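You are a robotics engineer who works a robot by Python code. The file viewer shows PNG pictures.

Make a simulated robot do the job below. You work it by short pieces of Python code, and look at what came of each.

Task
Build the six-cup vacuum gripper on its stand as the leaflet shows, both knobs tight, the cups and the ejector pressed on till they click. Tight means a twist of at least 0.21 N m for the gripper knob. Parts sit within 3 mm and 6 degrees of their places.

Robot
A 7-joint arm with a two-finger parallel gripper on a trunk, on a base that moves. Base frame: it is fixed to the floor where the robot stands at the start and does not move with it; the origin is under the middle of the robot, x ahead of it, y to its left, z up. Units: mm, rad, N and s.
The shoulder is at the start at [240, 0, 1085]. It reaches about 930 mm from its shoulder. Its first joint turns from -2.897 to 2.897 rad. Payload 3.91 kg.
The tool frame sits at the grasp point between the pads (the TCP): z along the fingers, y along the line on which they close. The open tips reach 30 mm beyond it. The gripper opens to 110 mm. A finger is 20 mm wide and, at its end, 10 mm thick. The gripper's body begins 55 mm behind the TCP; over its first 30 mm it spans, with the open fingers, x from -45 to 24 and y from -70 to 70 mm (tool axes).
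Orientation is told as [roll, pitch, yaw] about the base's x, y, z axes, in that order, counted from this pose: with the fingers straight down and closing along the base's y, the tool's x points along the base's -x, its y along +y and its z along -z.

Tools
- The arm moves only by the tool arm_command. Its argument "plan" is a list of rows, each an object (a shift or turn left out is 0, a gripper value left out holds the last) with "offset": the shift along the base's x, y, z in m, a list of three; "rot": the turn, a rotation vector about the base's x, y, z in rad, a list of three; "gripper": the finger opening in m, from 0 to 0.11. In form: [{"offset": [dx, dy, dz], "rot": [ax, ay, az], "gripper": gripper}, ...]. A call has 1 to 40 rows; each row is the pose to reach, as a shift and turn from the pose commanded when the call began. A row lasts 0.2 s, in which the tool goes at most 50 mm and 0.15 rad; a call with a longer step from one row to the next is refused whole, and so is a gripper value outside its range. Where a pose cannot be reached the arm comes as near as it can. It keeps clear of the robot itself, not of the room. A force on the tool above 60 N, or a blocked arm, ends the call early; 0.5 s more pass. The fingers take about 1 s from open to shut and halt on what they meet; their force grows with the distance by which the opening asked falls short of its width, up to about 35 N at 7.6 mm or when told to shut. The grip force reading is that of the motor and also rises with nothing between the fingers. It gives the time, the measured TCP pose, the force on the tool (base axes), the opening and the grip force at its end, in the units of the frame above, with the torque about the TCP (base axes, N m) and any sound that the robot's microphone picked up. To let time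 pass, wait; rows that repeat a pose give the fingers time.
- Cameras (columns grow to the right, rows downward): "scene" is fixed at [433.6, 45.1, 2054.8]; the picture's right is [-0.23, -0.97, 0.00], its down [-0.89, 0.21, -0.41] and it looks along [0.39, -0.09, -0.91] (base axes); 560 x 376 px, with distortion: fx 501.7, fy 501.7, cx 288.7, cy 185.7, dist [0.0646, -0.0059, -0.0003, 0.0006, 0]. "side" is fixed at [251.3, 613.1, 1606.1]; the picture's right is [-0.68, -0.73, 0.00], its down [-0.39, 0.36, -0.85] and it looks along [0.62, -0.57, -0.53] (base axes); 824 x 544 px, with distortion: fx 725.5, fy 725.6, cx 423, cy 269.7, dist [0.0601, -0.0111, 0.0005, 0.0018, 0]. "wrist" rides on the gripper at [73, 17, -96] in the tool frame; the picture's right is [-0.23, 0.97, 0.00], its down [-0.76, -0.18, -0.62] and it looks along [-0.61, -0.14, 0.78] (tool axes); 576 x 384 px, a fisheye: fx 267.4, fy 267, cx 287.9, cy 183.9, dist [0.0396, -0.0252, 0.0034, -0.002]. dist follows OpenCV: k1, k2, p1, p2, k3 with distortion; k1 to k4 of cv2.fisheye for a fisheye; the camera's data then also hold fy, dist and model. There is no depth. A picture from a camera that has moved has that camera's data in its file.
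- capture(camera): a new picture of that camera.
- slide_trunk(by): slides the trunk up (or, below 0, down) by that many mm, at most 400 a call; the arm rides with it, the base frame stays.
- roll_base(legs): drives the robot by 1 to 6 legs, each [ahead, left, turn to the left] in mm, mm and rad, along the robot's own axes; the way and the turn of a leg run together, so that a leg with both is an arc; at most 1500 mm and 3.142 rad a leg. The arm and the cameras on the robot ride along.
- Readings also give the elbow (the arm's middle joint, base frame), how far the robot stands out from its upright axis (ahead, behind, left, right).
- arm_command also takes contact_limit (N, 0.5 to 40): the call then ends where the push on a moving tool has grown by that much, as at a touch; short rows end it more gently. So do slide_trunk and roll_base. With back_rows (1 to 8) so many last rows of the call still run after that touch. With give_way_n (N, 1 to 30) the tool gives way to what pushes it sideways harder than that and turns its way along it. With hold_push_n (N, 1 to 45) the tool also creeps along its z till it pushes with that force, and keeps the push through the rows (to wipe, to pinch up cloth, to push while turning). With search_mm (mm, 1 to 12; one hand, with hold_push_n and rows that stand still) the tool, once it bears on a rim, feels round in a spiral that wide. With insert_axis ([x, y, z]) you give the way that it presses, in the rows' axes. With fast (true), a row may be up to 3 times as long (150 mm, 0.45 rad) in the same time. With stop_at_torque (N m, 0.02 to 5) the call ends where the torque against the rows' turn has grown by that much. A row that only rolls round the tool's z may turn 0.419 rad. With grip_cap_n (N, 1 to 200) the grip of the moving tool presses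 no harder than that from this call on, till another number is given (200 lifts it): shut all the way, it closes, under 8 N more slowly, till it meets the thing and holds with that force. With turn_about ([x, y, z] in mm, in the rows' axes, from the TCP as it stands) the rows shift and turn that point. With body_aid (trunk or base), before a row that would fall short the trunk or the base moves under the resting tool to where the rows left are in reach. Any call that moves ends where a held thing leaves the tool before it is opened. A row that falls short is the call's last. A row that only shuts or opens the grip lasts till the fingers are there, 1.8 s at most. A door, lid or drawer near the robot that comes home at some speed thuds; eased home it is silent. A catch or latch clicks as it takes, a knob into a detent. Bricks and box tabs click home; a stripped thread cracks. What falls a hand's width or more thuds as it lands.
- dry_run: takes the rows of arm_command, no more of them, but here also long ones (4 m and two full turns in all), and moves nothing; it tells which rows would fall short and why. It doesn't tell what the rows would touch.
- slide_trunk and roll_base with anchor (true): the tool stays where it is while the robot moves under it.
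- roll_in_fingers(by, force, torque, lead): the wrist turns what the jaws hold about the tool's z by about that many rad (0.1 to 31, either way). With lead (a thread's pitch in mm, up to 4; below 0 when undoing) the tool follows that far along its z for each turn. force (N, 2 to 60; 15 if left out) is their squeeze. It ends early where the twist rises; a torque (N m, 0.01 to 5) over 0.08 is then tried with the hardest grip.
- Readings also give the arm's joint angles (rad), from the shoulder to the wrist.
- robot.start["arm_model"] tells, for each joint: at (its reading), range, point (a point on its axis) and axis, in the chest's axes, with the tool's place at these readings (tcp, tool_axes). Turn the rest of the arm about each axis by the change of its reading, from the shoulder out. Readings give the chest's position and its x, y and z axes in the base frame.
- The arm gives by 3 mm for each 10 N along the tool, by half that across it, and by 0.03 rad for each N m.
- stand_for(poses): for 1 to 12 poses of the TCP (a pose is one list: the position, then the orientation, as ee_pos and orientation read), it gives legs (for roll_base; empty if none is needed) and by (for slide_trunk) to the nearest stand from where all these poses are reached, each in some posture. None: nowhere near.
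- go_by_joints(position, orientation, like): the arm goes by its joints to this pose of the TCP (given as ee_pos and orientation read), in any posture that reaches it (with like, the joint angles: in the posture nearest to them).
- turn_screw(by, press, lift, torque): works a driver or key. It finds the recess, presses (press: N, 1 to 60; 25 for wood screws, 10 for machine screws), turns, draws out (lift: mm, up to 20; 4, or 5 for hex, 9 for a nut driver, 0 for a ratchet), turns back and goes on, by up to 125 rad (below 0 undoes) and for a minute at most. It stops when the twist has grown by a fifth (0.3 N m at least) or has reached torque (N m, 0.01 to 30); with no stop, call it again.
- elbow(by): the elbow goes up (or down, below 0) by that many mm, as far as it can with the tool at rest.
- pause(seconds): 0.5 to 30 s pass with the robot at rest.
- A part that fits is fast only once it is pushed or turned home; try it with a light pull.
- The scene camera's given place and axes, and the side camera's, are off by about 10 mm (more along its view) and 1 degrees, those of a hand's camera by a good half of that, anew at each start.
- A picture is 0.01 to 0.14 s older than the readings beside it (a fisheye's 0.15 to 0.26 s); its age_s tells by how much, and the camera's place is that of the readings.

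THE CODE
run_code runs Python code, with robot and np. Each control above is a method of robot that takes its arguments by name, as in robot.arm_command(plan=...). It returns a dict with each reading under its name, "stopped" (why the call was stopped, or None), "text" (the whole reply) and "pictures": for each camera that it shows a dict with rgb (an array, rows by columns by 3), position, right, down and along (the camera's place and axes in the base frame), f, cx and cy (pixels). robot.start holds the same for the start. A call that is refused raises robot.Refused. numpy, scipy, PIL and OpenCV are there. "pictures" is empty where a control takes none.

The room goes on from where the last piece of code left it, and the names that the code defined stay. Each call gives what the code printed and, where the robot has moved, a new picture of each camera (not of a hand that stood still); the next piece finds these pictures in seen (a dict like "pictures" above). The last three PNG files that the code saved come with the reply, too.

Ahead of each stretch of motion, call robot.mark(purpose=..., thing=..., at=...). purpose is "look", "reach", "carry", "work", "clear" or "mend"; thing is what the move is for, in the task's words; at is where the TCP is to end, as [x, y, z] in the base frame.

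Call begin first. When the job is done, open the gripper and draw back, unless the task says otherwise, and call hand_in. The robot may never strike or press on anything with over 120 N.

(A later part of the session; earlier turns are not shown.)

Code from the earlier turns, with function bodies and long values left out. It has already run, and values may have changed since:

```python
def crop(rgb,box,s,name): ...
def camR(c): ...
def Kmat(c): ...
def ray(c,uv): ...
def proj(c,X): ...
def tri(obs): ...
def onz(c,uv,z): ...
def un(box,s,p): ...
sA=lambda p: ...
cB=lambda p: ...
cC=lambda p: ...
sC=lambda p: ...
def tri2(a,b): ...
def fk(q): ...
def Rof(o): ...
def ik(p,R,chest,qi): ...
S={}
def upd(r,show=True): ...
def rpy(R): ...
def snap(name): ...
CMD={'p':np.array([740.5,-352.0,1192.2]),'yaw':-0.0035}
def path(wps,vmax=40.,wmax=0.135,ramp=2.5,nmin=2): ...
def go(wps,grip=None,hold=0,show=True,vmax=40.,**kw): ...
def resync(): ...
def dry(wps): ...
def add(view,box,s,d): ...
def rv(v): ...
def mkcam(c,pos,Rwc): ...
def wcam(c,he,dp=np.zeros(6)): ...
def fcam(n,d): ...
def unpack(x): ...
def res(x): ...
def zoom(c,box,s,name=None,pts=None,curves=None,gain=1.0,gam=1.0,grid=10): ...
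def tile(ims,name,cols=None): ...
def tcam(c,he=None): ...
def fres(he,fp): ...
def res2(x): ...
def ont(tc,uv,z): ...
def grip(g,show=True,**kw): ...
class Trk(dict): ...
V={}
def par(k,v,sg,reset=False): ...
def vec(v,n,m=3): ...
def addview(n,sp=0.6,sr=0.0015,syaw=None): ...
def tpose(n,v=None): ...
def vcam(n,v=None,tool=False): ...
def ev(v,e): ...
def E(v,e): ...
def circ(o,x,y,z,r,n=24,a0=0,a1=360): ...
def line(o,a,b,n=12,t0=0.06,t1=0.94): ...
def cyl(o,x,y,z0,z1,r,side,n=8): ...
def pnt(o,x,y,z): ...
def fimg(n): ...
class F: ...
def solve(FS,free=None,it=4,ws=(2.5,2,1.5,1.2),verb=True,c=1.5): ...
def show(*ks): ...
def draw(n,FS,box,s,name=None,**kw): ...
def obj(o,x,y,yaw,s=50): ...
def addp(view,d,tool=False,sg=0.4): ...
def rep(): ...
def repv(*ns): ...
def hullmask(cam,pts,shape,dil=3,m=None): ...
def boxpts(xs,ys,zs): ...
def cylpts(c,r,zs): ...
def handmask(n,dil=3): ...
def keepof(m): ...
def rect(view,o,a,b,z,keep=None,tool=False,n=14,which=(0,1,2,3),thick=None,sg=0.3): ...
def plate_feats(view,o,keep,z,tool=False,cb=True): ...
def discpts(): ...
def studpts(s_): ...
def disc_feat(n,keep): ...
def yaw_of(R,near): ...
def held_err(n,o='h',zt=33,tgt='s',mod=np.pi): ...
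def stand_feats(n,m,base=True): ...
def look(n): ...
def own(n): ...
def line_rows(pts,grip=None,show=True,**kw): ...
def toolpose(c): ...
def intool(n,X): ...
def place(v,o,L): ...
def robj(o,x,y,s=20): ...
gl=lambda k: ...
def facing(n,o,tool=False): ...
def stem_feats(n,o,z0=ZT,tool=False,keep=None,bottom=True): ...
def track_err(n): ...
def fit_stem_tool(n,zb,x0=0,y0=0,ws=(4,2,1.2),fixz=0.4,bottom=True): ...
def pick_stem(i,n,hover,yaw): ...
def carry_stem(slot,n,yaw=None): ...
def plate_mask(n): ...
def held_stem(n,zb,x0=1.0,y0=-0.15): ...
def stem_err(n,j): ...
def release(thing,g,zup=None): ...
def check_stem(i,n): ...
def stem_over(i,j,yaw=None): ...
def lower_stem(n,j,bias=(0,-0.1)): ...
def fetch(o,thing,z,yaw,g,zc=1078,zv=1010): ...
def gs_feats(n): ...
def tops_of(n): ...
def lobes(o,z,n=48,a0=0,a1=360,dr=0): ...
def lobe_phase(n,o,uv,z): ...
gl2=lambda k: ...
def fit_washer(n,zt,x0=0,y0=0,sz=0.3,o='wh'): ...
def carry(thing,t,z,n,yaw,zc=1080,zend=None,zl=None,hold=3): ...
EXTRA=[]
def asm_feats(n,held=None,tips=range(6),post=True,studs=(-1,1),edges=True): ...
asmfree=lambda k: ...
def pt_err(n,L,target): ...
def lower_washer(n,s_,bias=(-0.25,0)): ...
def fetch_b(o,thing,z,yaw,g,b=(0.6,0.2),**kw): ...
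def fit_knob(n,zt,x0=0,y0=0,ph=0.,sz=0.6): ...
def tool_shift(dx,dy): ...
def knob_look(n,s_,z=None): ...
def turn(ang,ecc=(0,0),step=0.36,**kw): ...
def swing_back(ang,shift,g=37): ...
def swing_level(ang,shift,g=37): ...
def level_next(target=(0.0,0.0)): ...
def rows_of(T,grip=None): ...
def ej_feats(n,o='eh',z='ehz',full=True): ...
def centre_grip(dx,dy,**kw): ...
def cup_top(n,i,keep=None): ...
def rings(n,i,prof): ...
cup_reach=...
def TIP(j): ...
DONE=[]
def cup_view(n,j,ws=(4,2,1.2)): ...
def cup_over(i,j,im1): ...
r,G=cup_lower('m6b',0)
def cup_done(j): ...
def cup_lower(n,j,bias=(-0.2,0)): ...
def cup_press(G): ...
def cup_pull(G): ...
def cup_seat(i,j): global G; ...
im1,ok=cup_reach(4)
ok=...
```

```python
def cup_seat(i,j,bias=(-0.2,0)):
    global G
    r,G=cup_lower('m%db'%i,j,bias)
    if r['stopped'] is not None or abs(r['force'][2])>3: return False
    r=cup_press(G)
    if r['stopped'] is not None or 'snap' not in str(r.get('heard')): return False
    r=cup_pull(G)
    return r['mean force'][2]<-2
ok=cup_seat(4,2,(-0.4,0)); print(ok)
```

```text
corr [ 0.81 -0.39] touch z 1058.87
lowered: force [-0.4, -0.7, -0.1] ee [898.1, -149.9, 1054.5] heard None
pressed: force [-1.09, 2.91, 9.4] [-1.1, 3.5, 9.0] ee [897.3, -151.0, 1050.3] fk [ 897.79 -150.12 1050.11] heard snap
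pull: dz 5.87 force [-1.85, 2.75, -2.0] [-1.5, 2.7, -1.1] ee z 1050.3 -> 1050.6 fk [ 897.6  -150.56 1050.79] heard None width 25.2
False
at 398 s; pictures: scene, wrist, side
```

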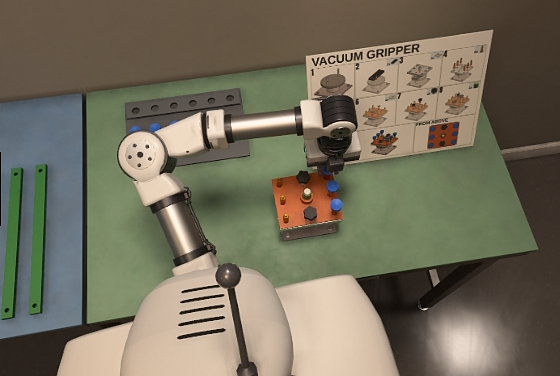

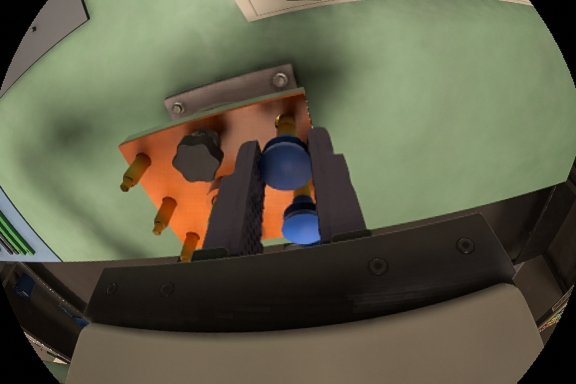

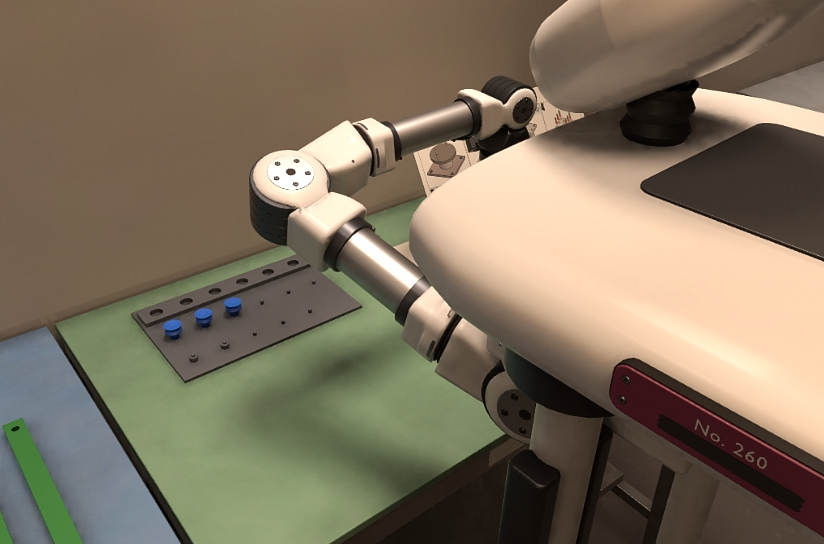

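```python
def pull_more(dz=1.2):
    x,y,yw,zt=G; z0=CMD['p'][2]
    r=line_rows([(x,y,z0+dz,yw)]*3,show=False)
    print('pull',r.get('mean force'),r['force'],r['ee_pos'],r.get('heard'),S['fkp'].round(2))
    return r['mean force'][2]<-3
ok=pull_more(); print(ok)
def cup_next(jd,i,j):
    cup_done(jd)
    im1,ok=cup_reach(i); print(ok)
    if ok and abs(V['cux'])<3 and abs(V['cuy'])<3 and abs(S['force'][2])<2.5:
        ok=cup_over(i,j,im1); print(ok)
    else: tile([im1],'a.png')
if ok: cup_next(2,3,3)
```

```text
pull [-0.36, 2.18, -4.6] [-0.1, 3.3, -4.7] [897.5, -151.2, 1050.8] None [ 897.93 -150.12 1050.8 ]
True
released 35.9 [-0.6, 0.4, -0.1] None
expected [-1.28 -0.   11.5 ] force [-0.2  0.4  0.7]
cup in tool [-1.27 -0.65 11.8 ] n 39 med 0.15
True
width 25.1 [ 0.1 -0.1  0.1]
time_s: 409.0 | ee_pos: [815.1, -34.1, 1067.4] | orientation: [-0.003, 0.0, 3.074] | force: [-0.1, 0.4, 0.1] | mean force: [0.17, 0.29, -0.02] | moment: [-0.03, -0.02, 0.03] | grip_width: 25.1 | gripper_force: 35.2 | joint angles: [-0.759, 1.929, 1.065, 2.4, 0.962, 1.621, -1.684] | elbow: [848.4, 323.4, 1236.1] | joints allow a turn about the tool's z of: [4.887, -1.396]
   fk [ 814.76  -33.62 1067.55] [-0.0022  0.0007  3.0723] chest [ 489.   119.7 1092.8]
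cup in tool [-1.31 -0.16 11.71] n 21 med 0.21
scene fit n 55 med 0.11 [ 0.02  0.03 -0.5 ]
err (array([1.267 , 0.5117]), np.float64(1030.6401073154825)) track [-1.54 -0.8  -0.85]
True
at 409 s; pictures: scene, wrist, side, a.png, b.png
```

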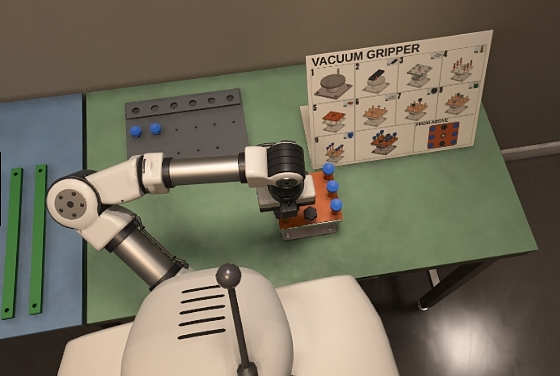

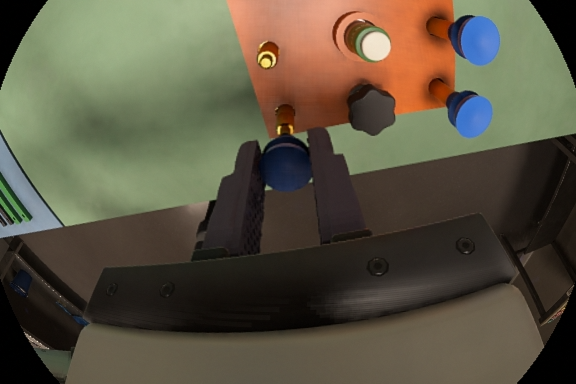

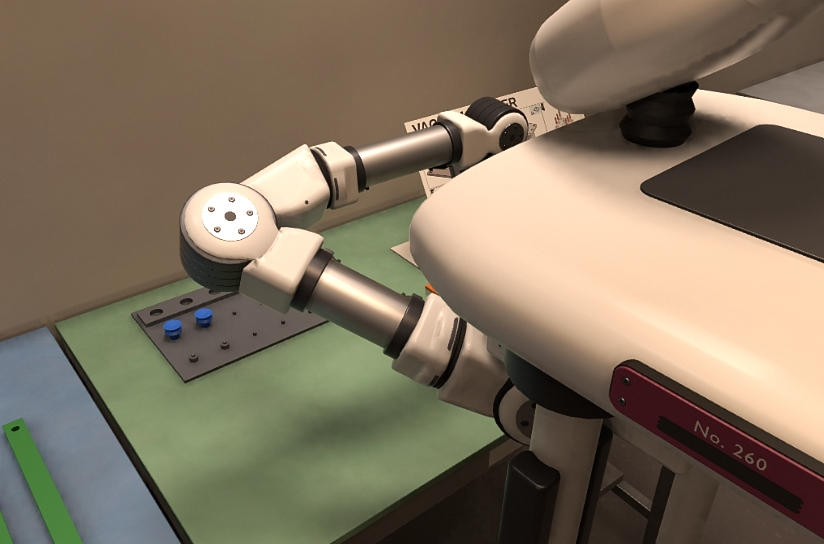

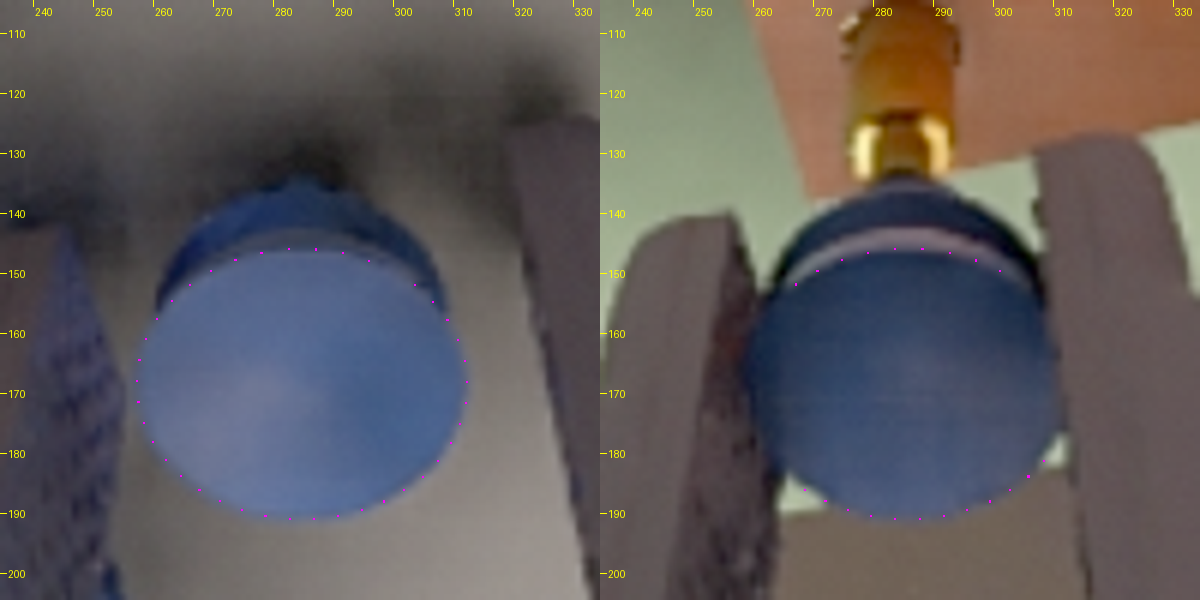

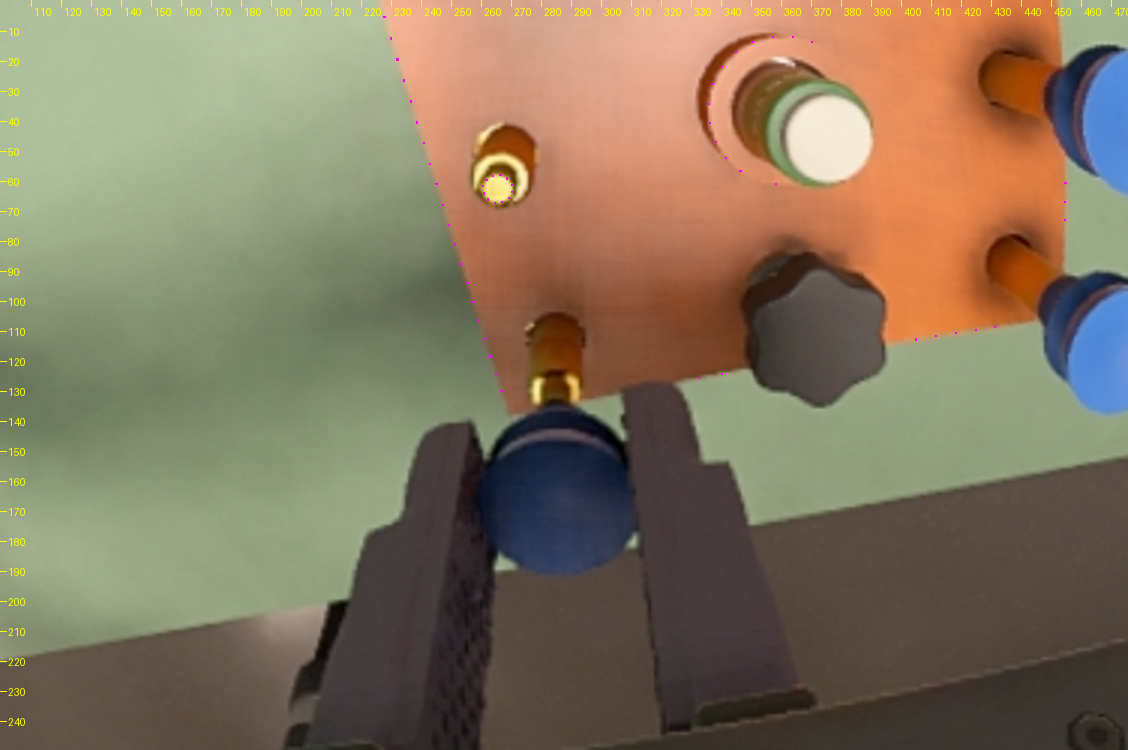

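```python
def cup_pull(G):
    x,y,yw,zt=G
    z0=CMD['p'][2]; F0=S['last'].get('mean force',S['force'])[2]; ez=S['ee_pos'][2]
    dz=(F0+4.2)*0.47
    r=line_rows([(x,y,z0+dz*.6,yw)]+[(x,y,z0+dz,yw)]*3,show=False)
    print('pull: dz',round(dz,2),'force',r.get('mean force'),r['force'],'ee z',ez,'->',r['ee_pos'][2],'fk',S['fkp'].round(2),'heard',r.get('heard'),'width',r['grip_width'])
    return r
ok=cup_seat(3,3,(-0.55,-0.1)); print(ok)
```

```text
corr [1.27 0.51] touch z 1059.53
lowered: force [-0.3, 0.6, -0.1] ee [816.4, -33.1, 1054.9] heard None
pressed: force [-1.22, 1.01, 11.2] [-1.8, 0.5, 11.8] ee [815.7, -31.7, 1049.6] fk [ 816.51  -33.15 1050.3 ] heard snap
pull: dz 7.24 force [0.26, -0.18, -1.8] [-0.7, 0.2, -0.5] ee z 1049.6 -> 1054.6 fk [ 817.18  -32.93 1053.73] heard pop width 25.1
False
at 413 s; pictures: scene, wrist, side
```

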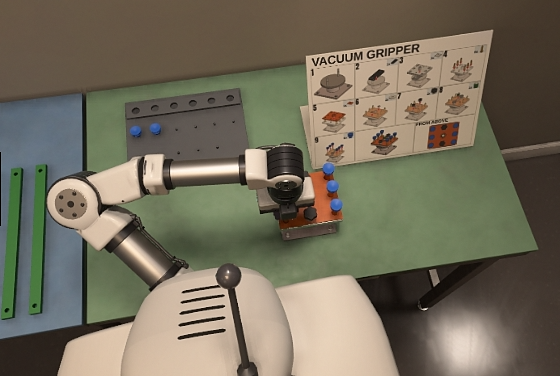

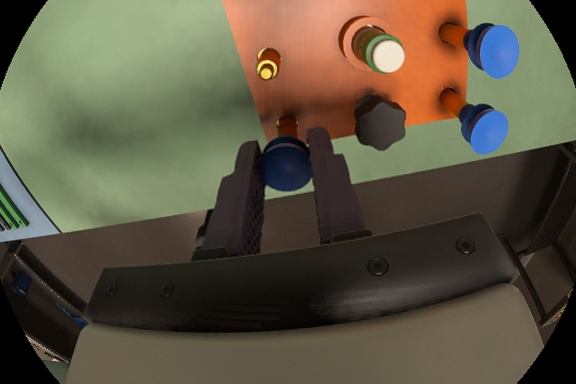

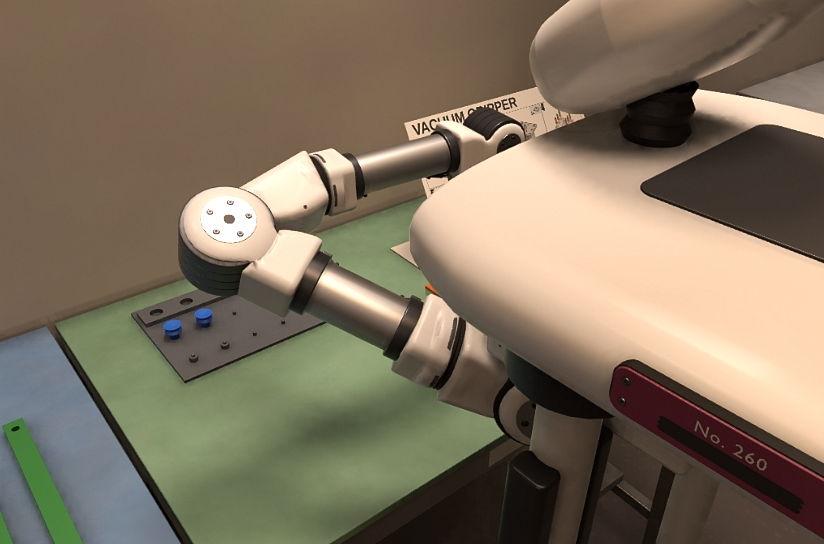

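```python
x,y,yw,zt=G
robot.mark(purpose='mend',thing='cup',at=[float(x),float(y),float(zt-8.7)])
r=line_rows([(x,y,zt-1,yw),(x,y,zt+3,yw),(x,y,zt+3,yw)],show=False); print('lifted',r['force'],r['ee_pos'],r.get('heard'))
xx=x-0.3
r=line_rows([(xx,y,zt+2-1.5*k,yw) for k in range(1,5)],contact_limit=5,show=False); print('lowered',r['force'],r['ee_pos'],r.get('heard'))
G=(xx,y,yw,zt)
if r['stopped'] is None and abs(r['force'][2])<3:
    r=cup_press(G)
```

```text
lifted [0.3, -0.7, -0.3] [816.4, -31.7, 1060.7] None
lowered [0.8, 0.5, -1.2] [816.5, -31.8, 1054.6] None
pressed: force [0.38, 0.79, 11.25] [0.2, 1.7, 10.5] ee [815.7, -33.5, 1051.1] fk [ 815.18  -32.   1049.01] heard snap
at 417 s; pictures: scene, wrist, side
```

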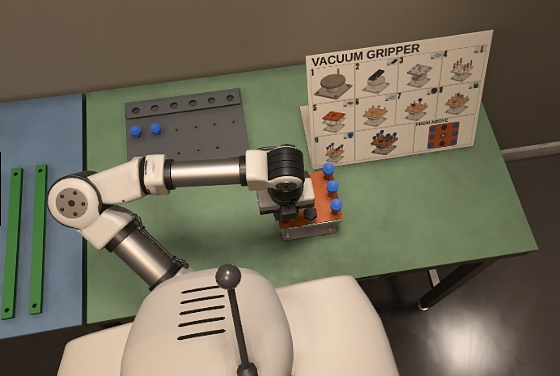

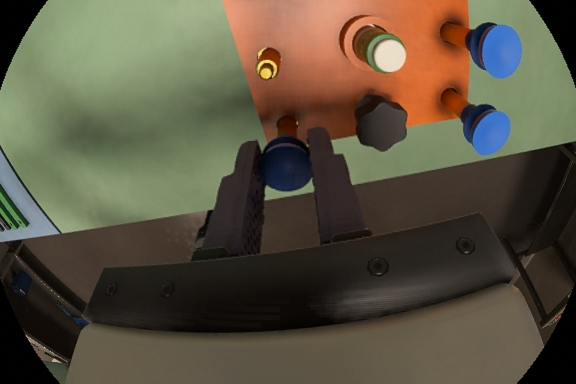

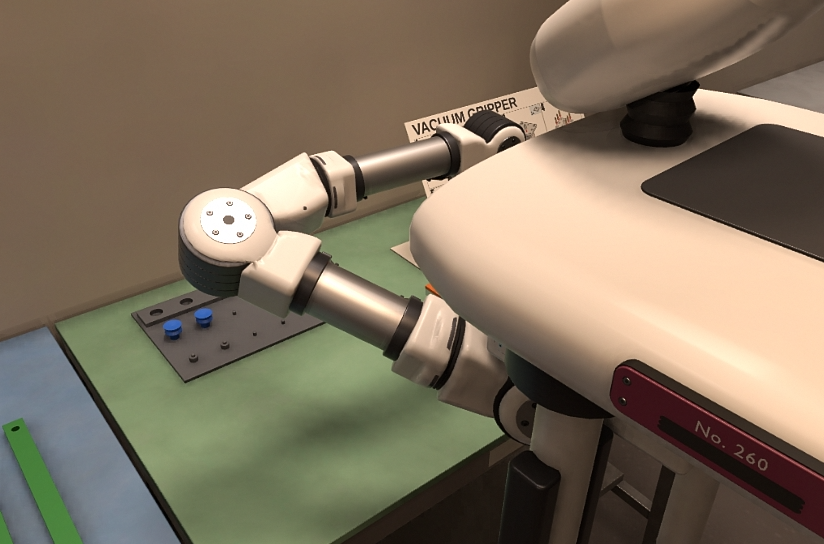

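```python
def cup_pull(G):
    x,y,yw,zt=G
    z0=CMD['p'][2]; F0=S['last'].get('mean force',S['force'])[2]; ez=S['ee_pos'][2]
    dz=(F0+2.2)*0.43
    r=line_rows([(x,y,z0+dz*.5,yw),(x,y,z0+dz*.85,yw)]+[(x,y,z0+dz,yw)]*3,show=False)
    print('pull: dz',round(dz,2),'force',r.get('mean force'),r['force'],'ee z',ez,'->',r['ee_pos'][2],'fk',S['fkp'].round(2),'heard',r.get('heard'),'width',r['grip_width'])
    return r
r=cup_pull(G)
```

```text
pull: dz 5.78 force [0.07, 0.06, -2.26] [-0.5, -1.2, -3.0] ee z 1051.1 -> 1051.5 fk [ 815.68  -31.88 1049.94] heard None width 25.1
at 418 s; pictures: scene, wrist, side
```

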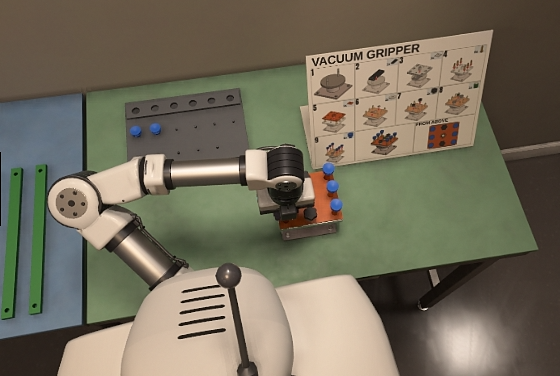

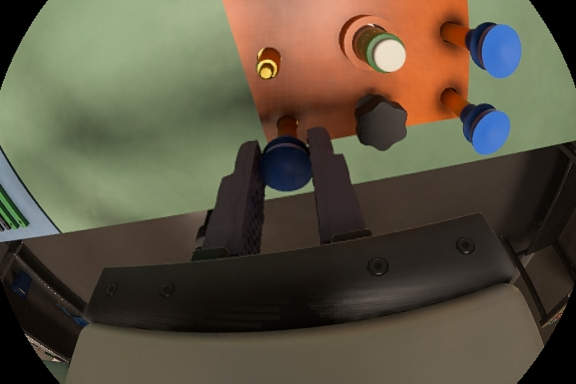

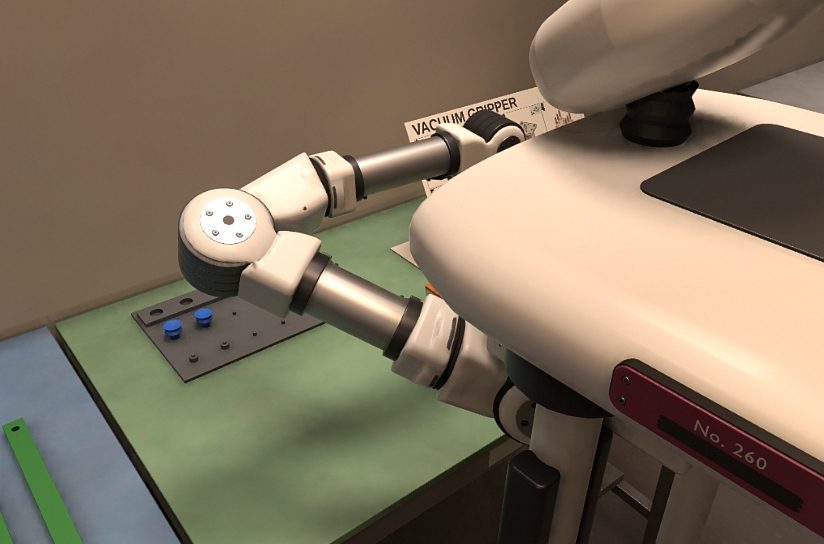

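```python
def cup_next(jd,i,j):
    cup_done(jd)
    im1,ok=cup_reach(i); print(ok,'heard',S['last'].get('heard'))
    if ok and abs(V['cux'])<3 and abs(V['cuy'])<3 and abs(S['force'][2])<2.5:
        ok=cup_over(i,j,im1); print(ok)
    else: tile([im1],'a.png')
cup_next(3,2,4)
```

```text
released 36.0 [0.1, -0.5, 0.3] None
expected [ 0.85  0.69 11.17] force [ 0.4 -0.4 -0.1]
cup in tool [ 0.24 -0.58 11.63] n 39 med 0.16
True heard None
width 25.0 [0.4 0.  0.6]
time_s: 427.7 | ee_pos: [858.7, -37.4, 1067.0] | orientation: [0.0, 0.0, 3.074] | force: [0.6, 0.3, 0.6] | mean force: [-0.08, -0.21, -0.02] | moment: [0.03, 0.04, 0.02] | grip_width: 24.7 | gripper_force: 34.8 | joint angles: [-0.749, 1.923, 1.148, 2.295, 1.03, 1.63, -1.573] | elbow: [857.6, 318.4, 1233.9] | joints allow a turn about the tool's z of: [4.712, -1.571]
   fk [ 858.43  -36.7  1067.24] [ 0.0007 -0.0003  3.0719] chest [ 487.6  121.2 1094.7]
cup in tool [ 0.43 -0.   11.36] n 23 med 0.28
scene fit n 48 med 0.08 [-0.63  0.16 -0.07]
err (array([0.1075, 1.3538]), np.float64(1030.9455013412376)) track [-0.59 -1.26 -0.9 ]
True
at 428 s; pictures: scene, wrist, side, a.png, b.png
```

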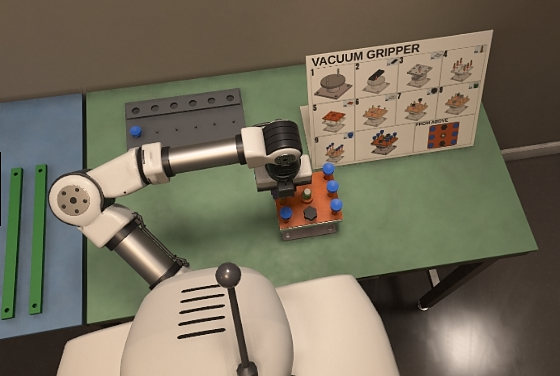

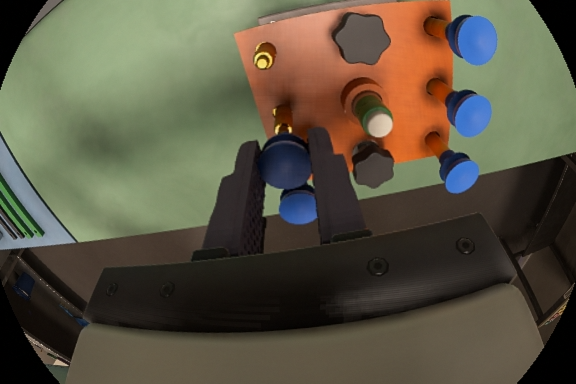

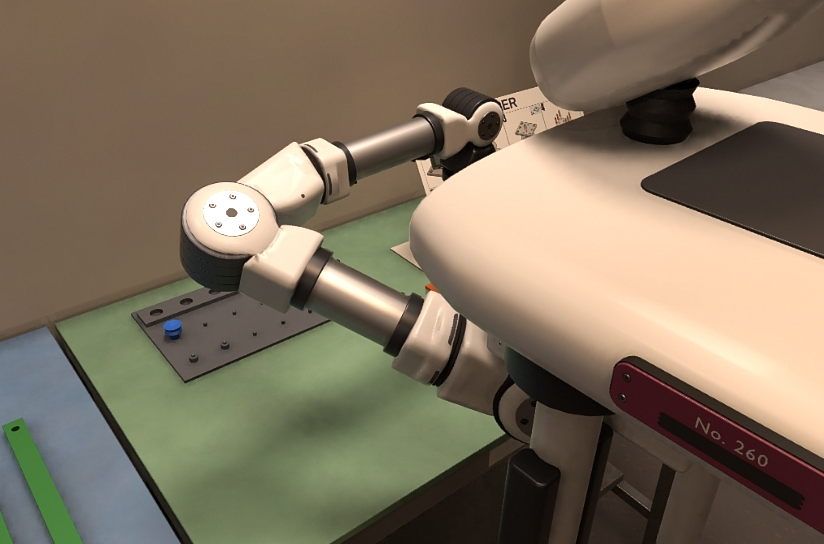

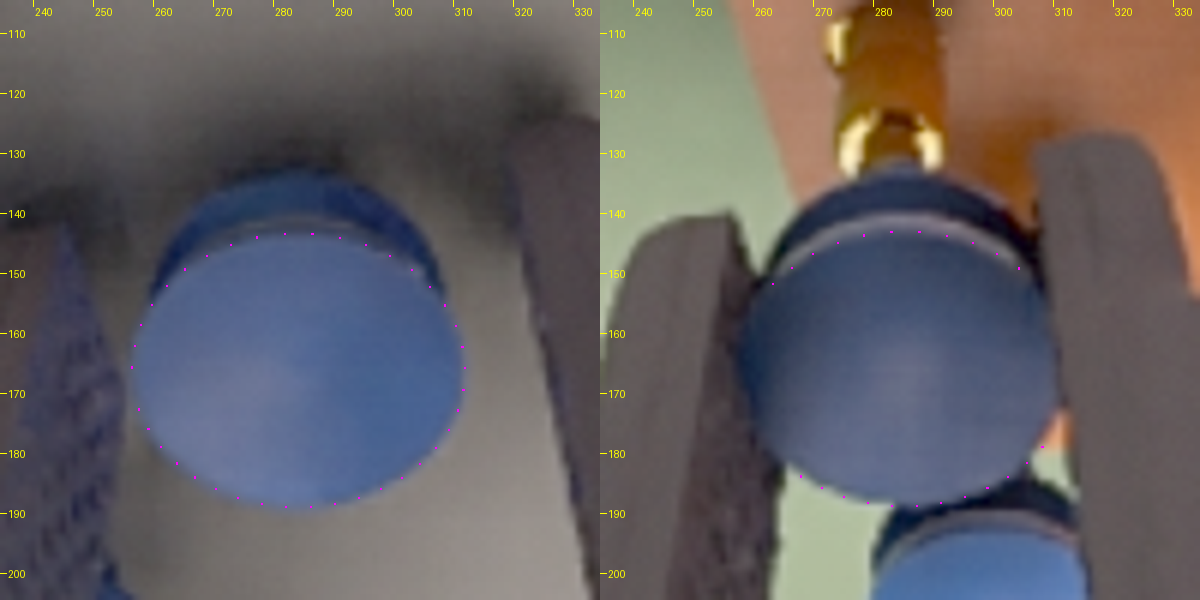

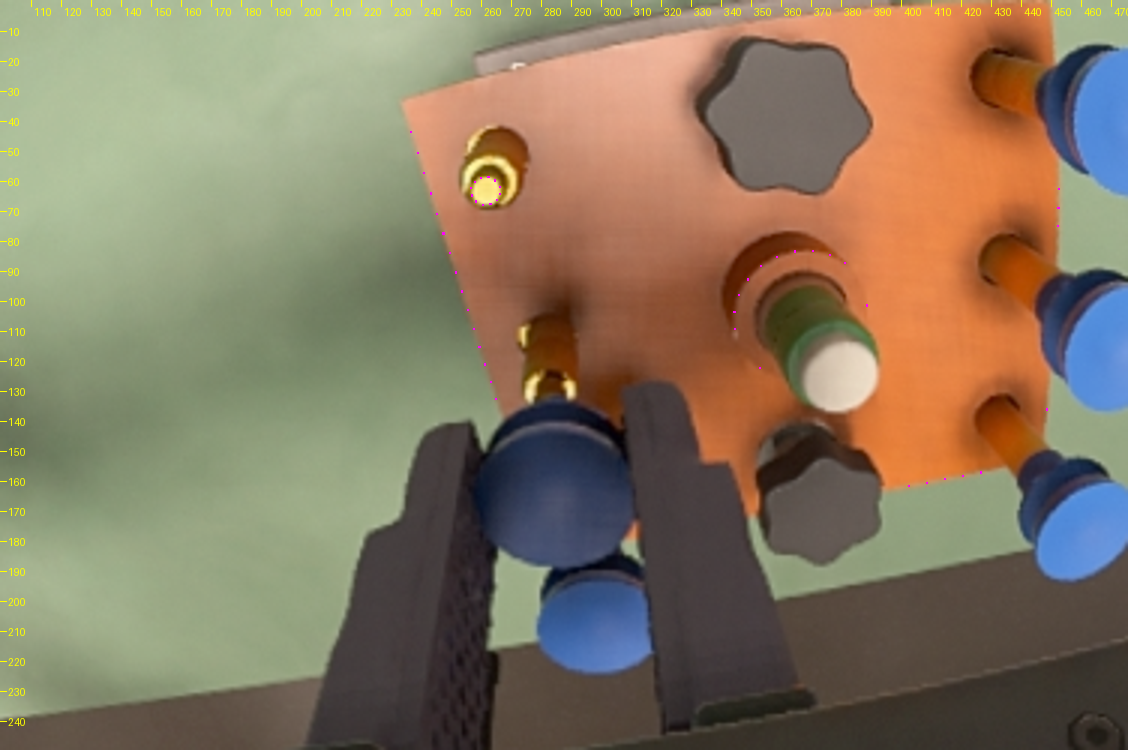

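```python
ok=cup_seat(2,4,(-0.2,-0.3)); print(ok)
```

```text
corr [0.11 1.35] touch z 1059.2
lowered: force [0.9, 0.4, -0.7] ee [859.2, -35.4, 1055.4] heard None
pressed: force [0.47, 0.2, 13.23] [0.4, 0.6, 13.2] ee [857.2, -35.6, 1051.9] fk [ 860.04  -35.58 1051.95] heard snap
pull: dz 6.63 force [0.05, -0.47, -2.96] [-0.2, 0.5, -3.1] ee z 1051.9 -> 1052.3 fk [ 857.49  -35.83 1051.08] heard None width 24.7
True
at 432 s; pictures: scene, wrist, side
```

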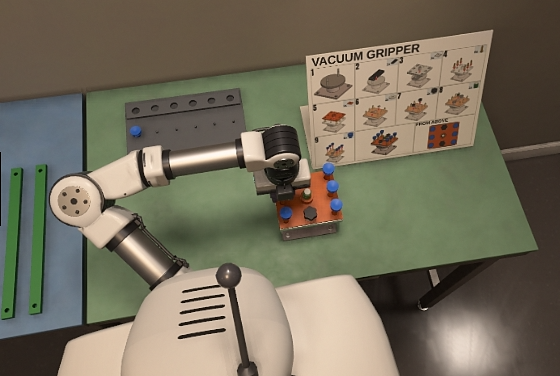

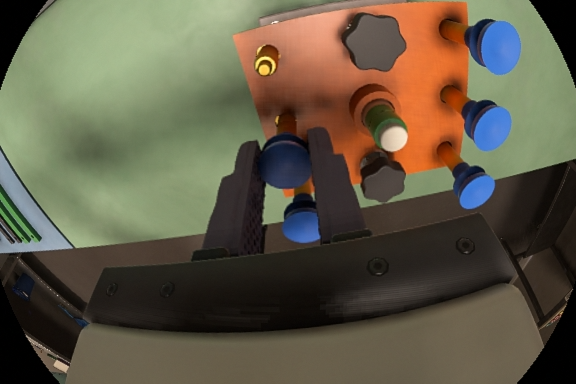

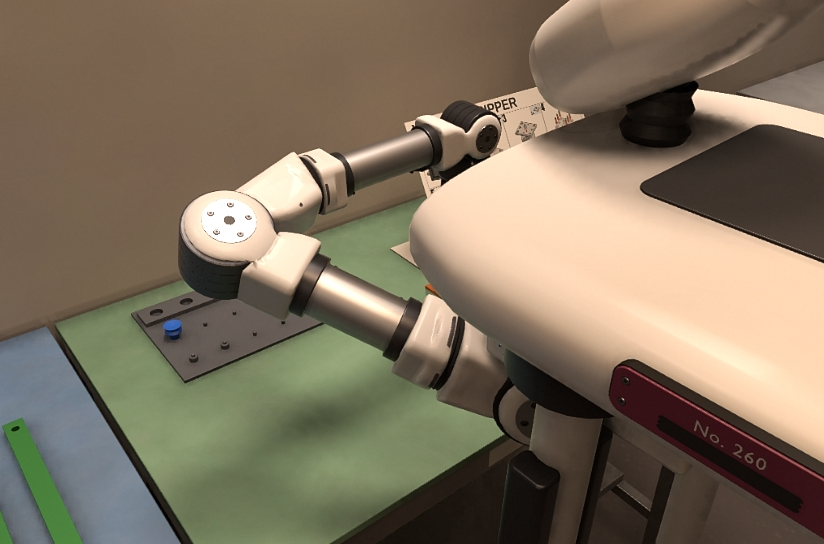

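```python
cup_next(4,1,5)
```

```text
released 35.8 [0.6, -0.7, -0.1] None
expected [-0.37  0.21 11.3 ] force [ 0.1 -1.   0. ]
cup in tool [-0.46 -0.89 11.01] n 37 med 0.13
True heard None
width 25.2 [ 0.4 -0.4 -0.2]
time_s: 441.9 | ee_pos: [903.9, -37.6, 1067.0] | orientation: [-0.002, 0.003, 3.074] | force: [0.3, -0.9, -0.5] | mean force: [-0.09, -0.09, 0.29] | moment: [-0.01, -0.01, 0.03] | grip_width: 25.2 | gripper_force: 34.8 | joint angles: [-0.733, 1.925, 1.211, 2.178, 1.079, 1.646, -1.464] | elbow: [859.1, 320.0, 1227.4] | joints allow a turn about the tool's z of: [4.538, -1.571]
   fk [ 903.96  -38.65 1068.28] [-0.0021  0.0025  3.0733] chest [ 488.1  120.2 1093.6]
cup in tool [-0.34  0.12 11.07] n 22 med 0.09
scene fit n 43 med 0.1 [-0.1  -0.36 -0.46]
err (array([-0.4176,  0.3908]), np.float64(1031.3938273815402)) track [-0.07 -0.34 -0.74]
True
at 442 s; pictures: scene, wrist, side, a.png, b.png
```

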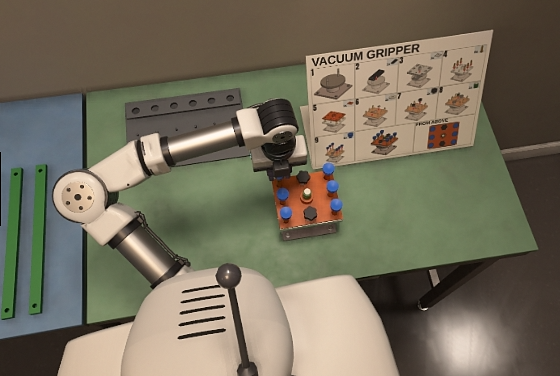

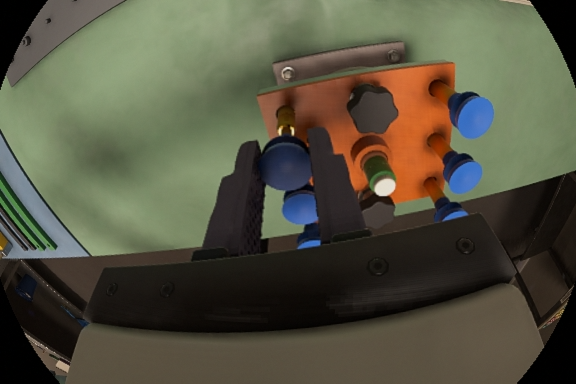

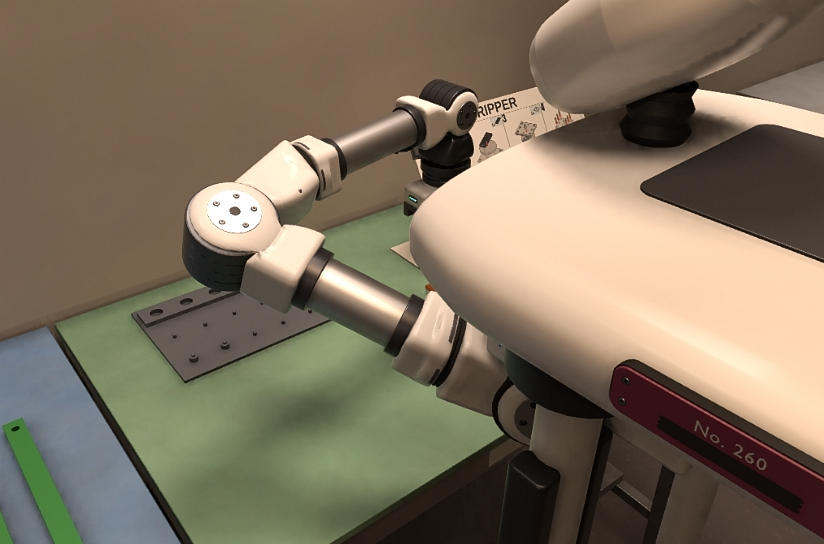

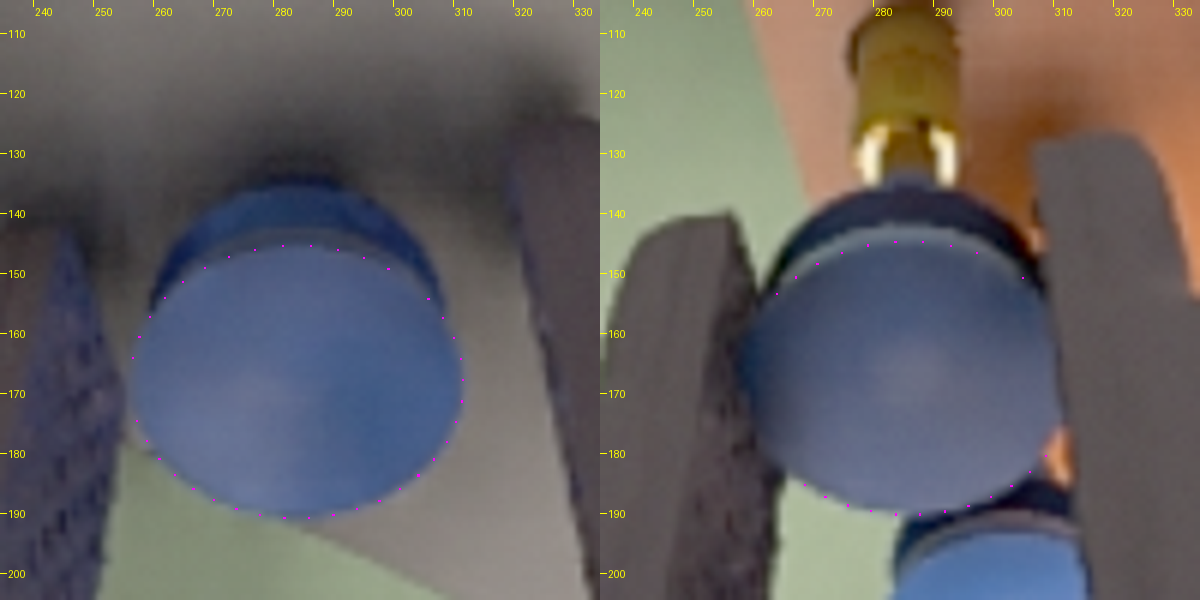

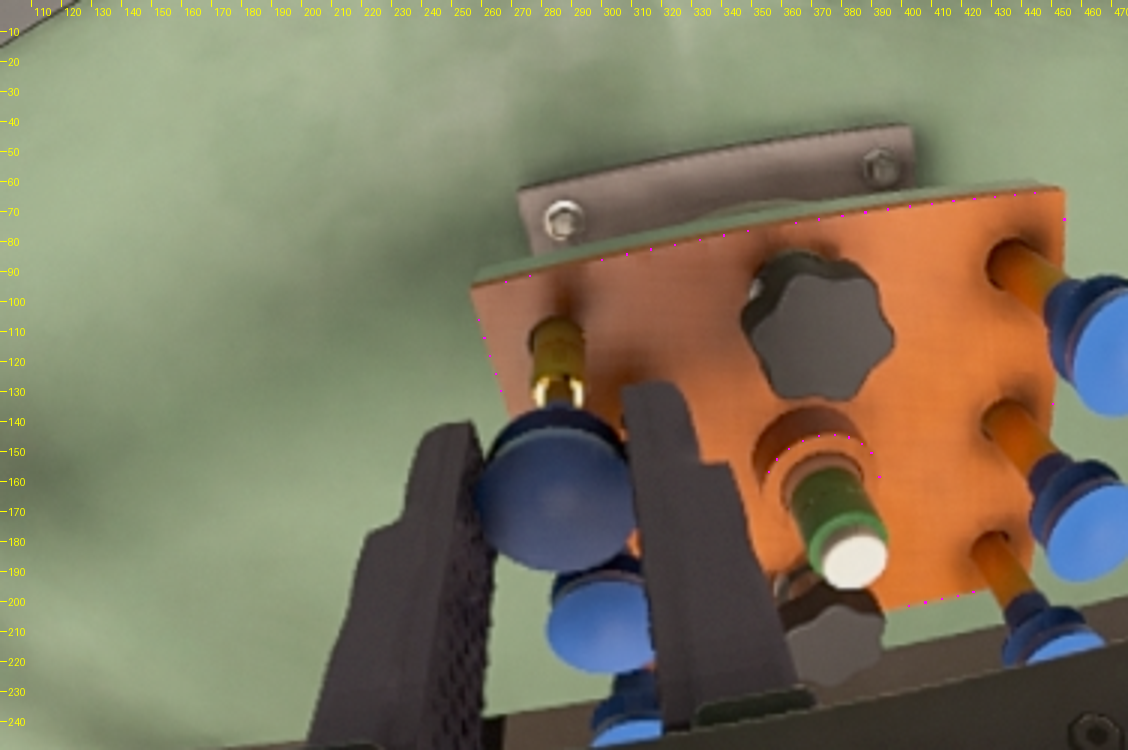

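```python
ok=cup_seat(1,5,(-0.1,0)); print(ok)
```

```text
corr [-0.42  0.39] touch z 1058.84
lowered: force [-0.3, -0.3, 0.8] ee [904.5, -36.6, 1053.8] heard None
pressed: force [0.76, 0.03, 13.21] [-0.6, 0.4, 12.6] ee [903.8, -38.3, 1050.8] fk [ 903.39  -37.74 1050.79] heard snap
pull: dz 6.63 force [-0.32, -0.02, -2.03] [0.0, -0.2, -2.4] ee z 1050.8 -> 1051.3 fk [ 903.79  -38.88 1052.44] heard None width 25.2
True
at 446 s; pictures: scene, wrist, side
```

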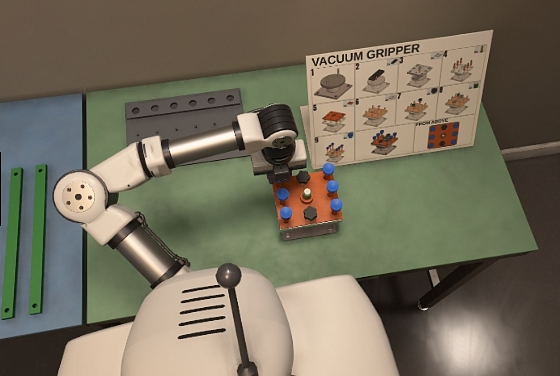

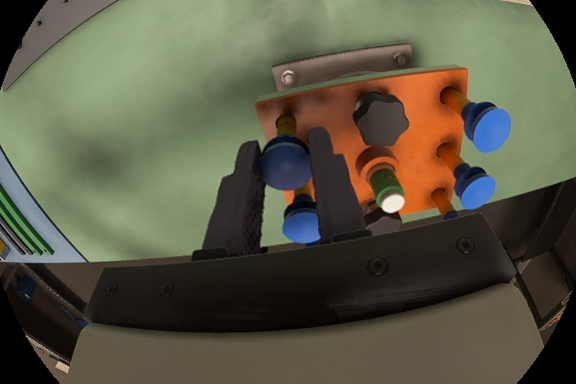

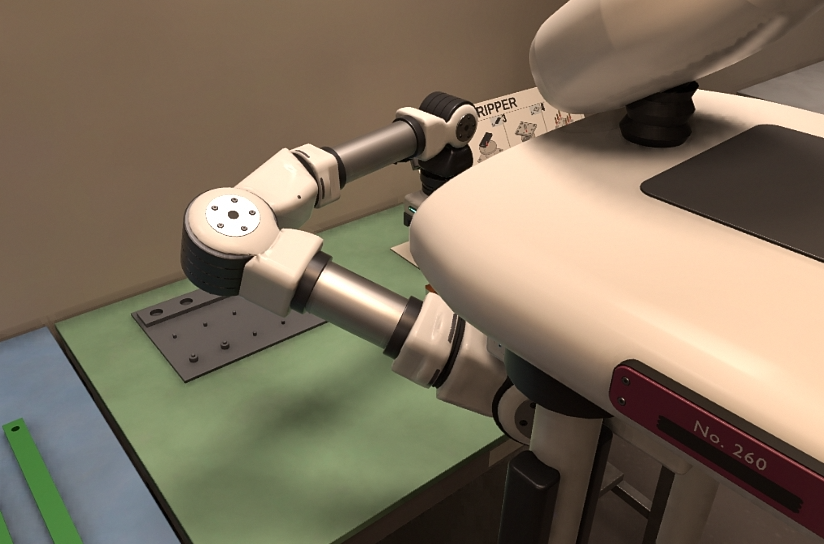

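```python
p=CMD['p'].copy(); yw=CMD['yaw']
wps=[(p[0],p[1],1085,yw),(p[0]-3,p[1]+20,1125,yw),(885,45,1160,yw)]
print(dry(wps))
robot.mark(purpose='clear',thing='cup',at=[885.,45.,1160.])
r=grip(36,show=False); print('released',r['grip_width'],r['force'],r.get('heard'))
DONE.append(5); EXTRA.append((TIP(5),14,1014,1040))
r=go(wps,grip=[None]*3+[70]*37,hold=3)
look('fin')
from PIL import Image
sc=robot.capture(camera='scene')['pictures']['scene']['rgb']
Image.fromarray(sc[20:250,250:500]).resize((1250,1150),Image.LANCZOS).save('a.png')
```

```text
7 every row is in reach
[[ 903.4424  -38.0434 1059.4202    3.0781]
 [ 903.4424  -38.0434 1079.373     3.0781]
 [ 902.147   -28.9107 1110.6724    3.0781]
 [ 898.2986   -7.2223 1135.3913    3.0781]
 [ 891.5314   20.4161 1152.382     3.0781]
 [ 886.6849   38.7196 1158.6063    3.0781]
 [ 885.       45.     1160.        3.0781]]
released 36.2 [0.2, 1.0, -0.3] None
time_s: 449.5 | ee_pos: [885.2, 45.2, 1158.7] | orientation: [-0.002, 0.003, 3.074] | force: [-0.2, 0.1, 0.1] | mean force: [-0.06, -0.03, 0.03] | moment: [-0.02, -0.05, 0.0] | grip_width: 70.0 | gripper_force: 0.2 | joint angles: [-0.963, 1.929, 0.925, 2.142, 0.897, 1.862, -1.335] | elbow: [800.6, 373.3, 1242.3] | joints allow a turn about the tool's z of: [4.363, -1.745]
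   fk [ 883.66   43.71 1158.48] [-0.003   0.0014  3.0714] chest [ 488.2  119.4 1093.7]
at 450 s; pictures: scene, wrist, side, a.png
```

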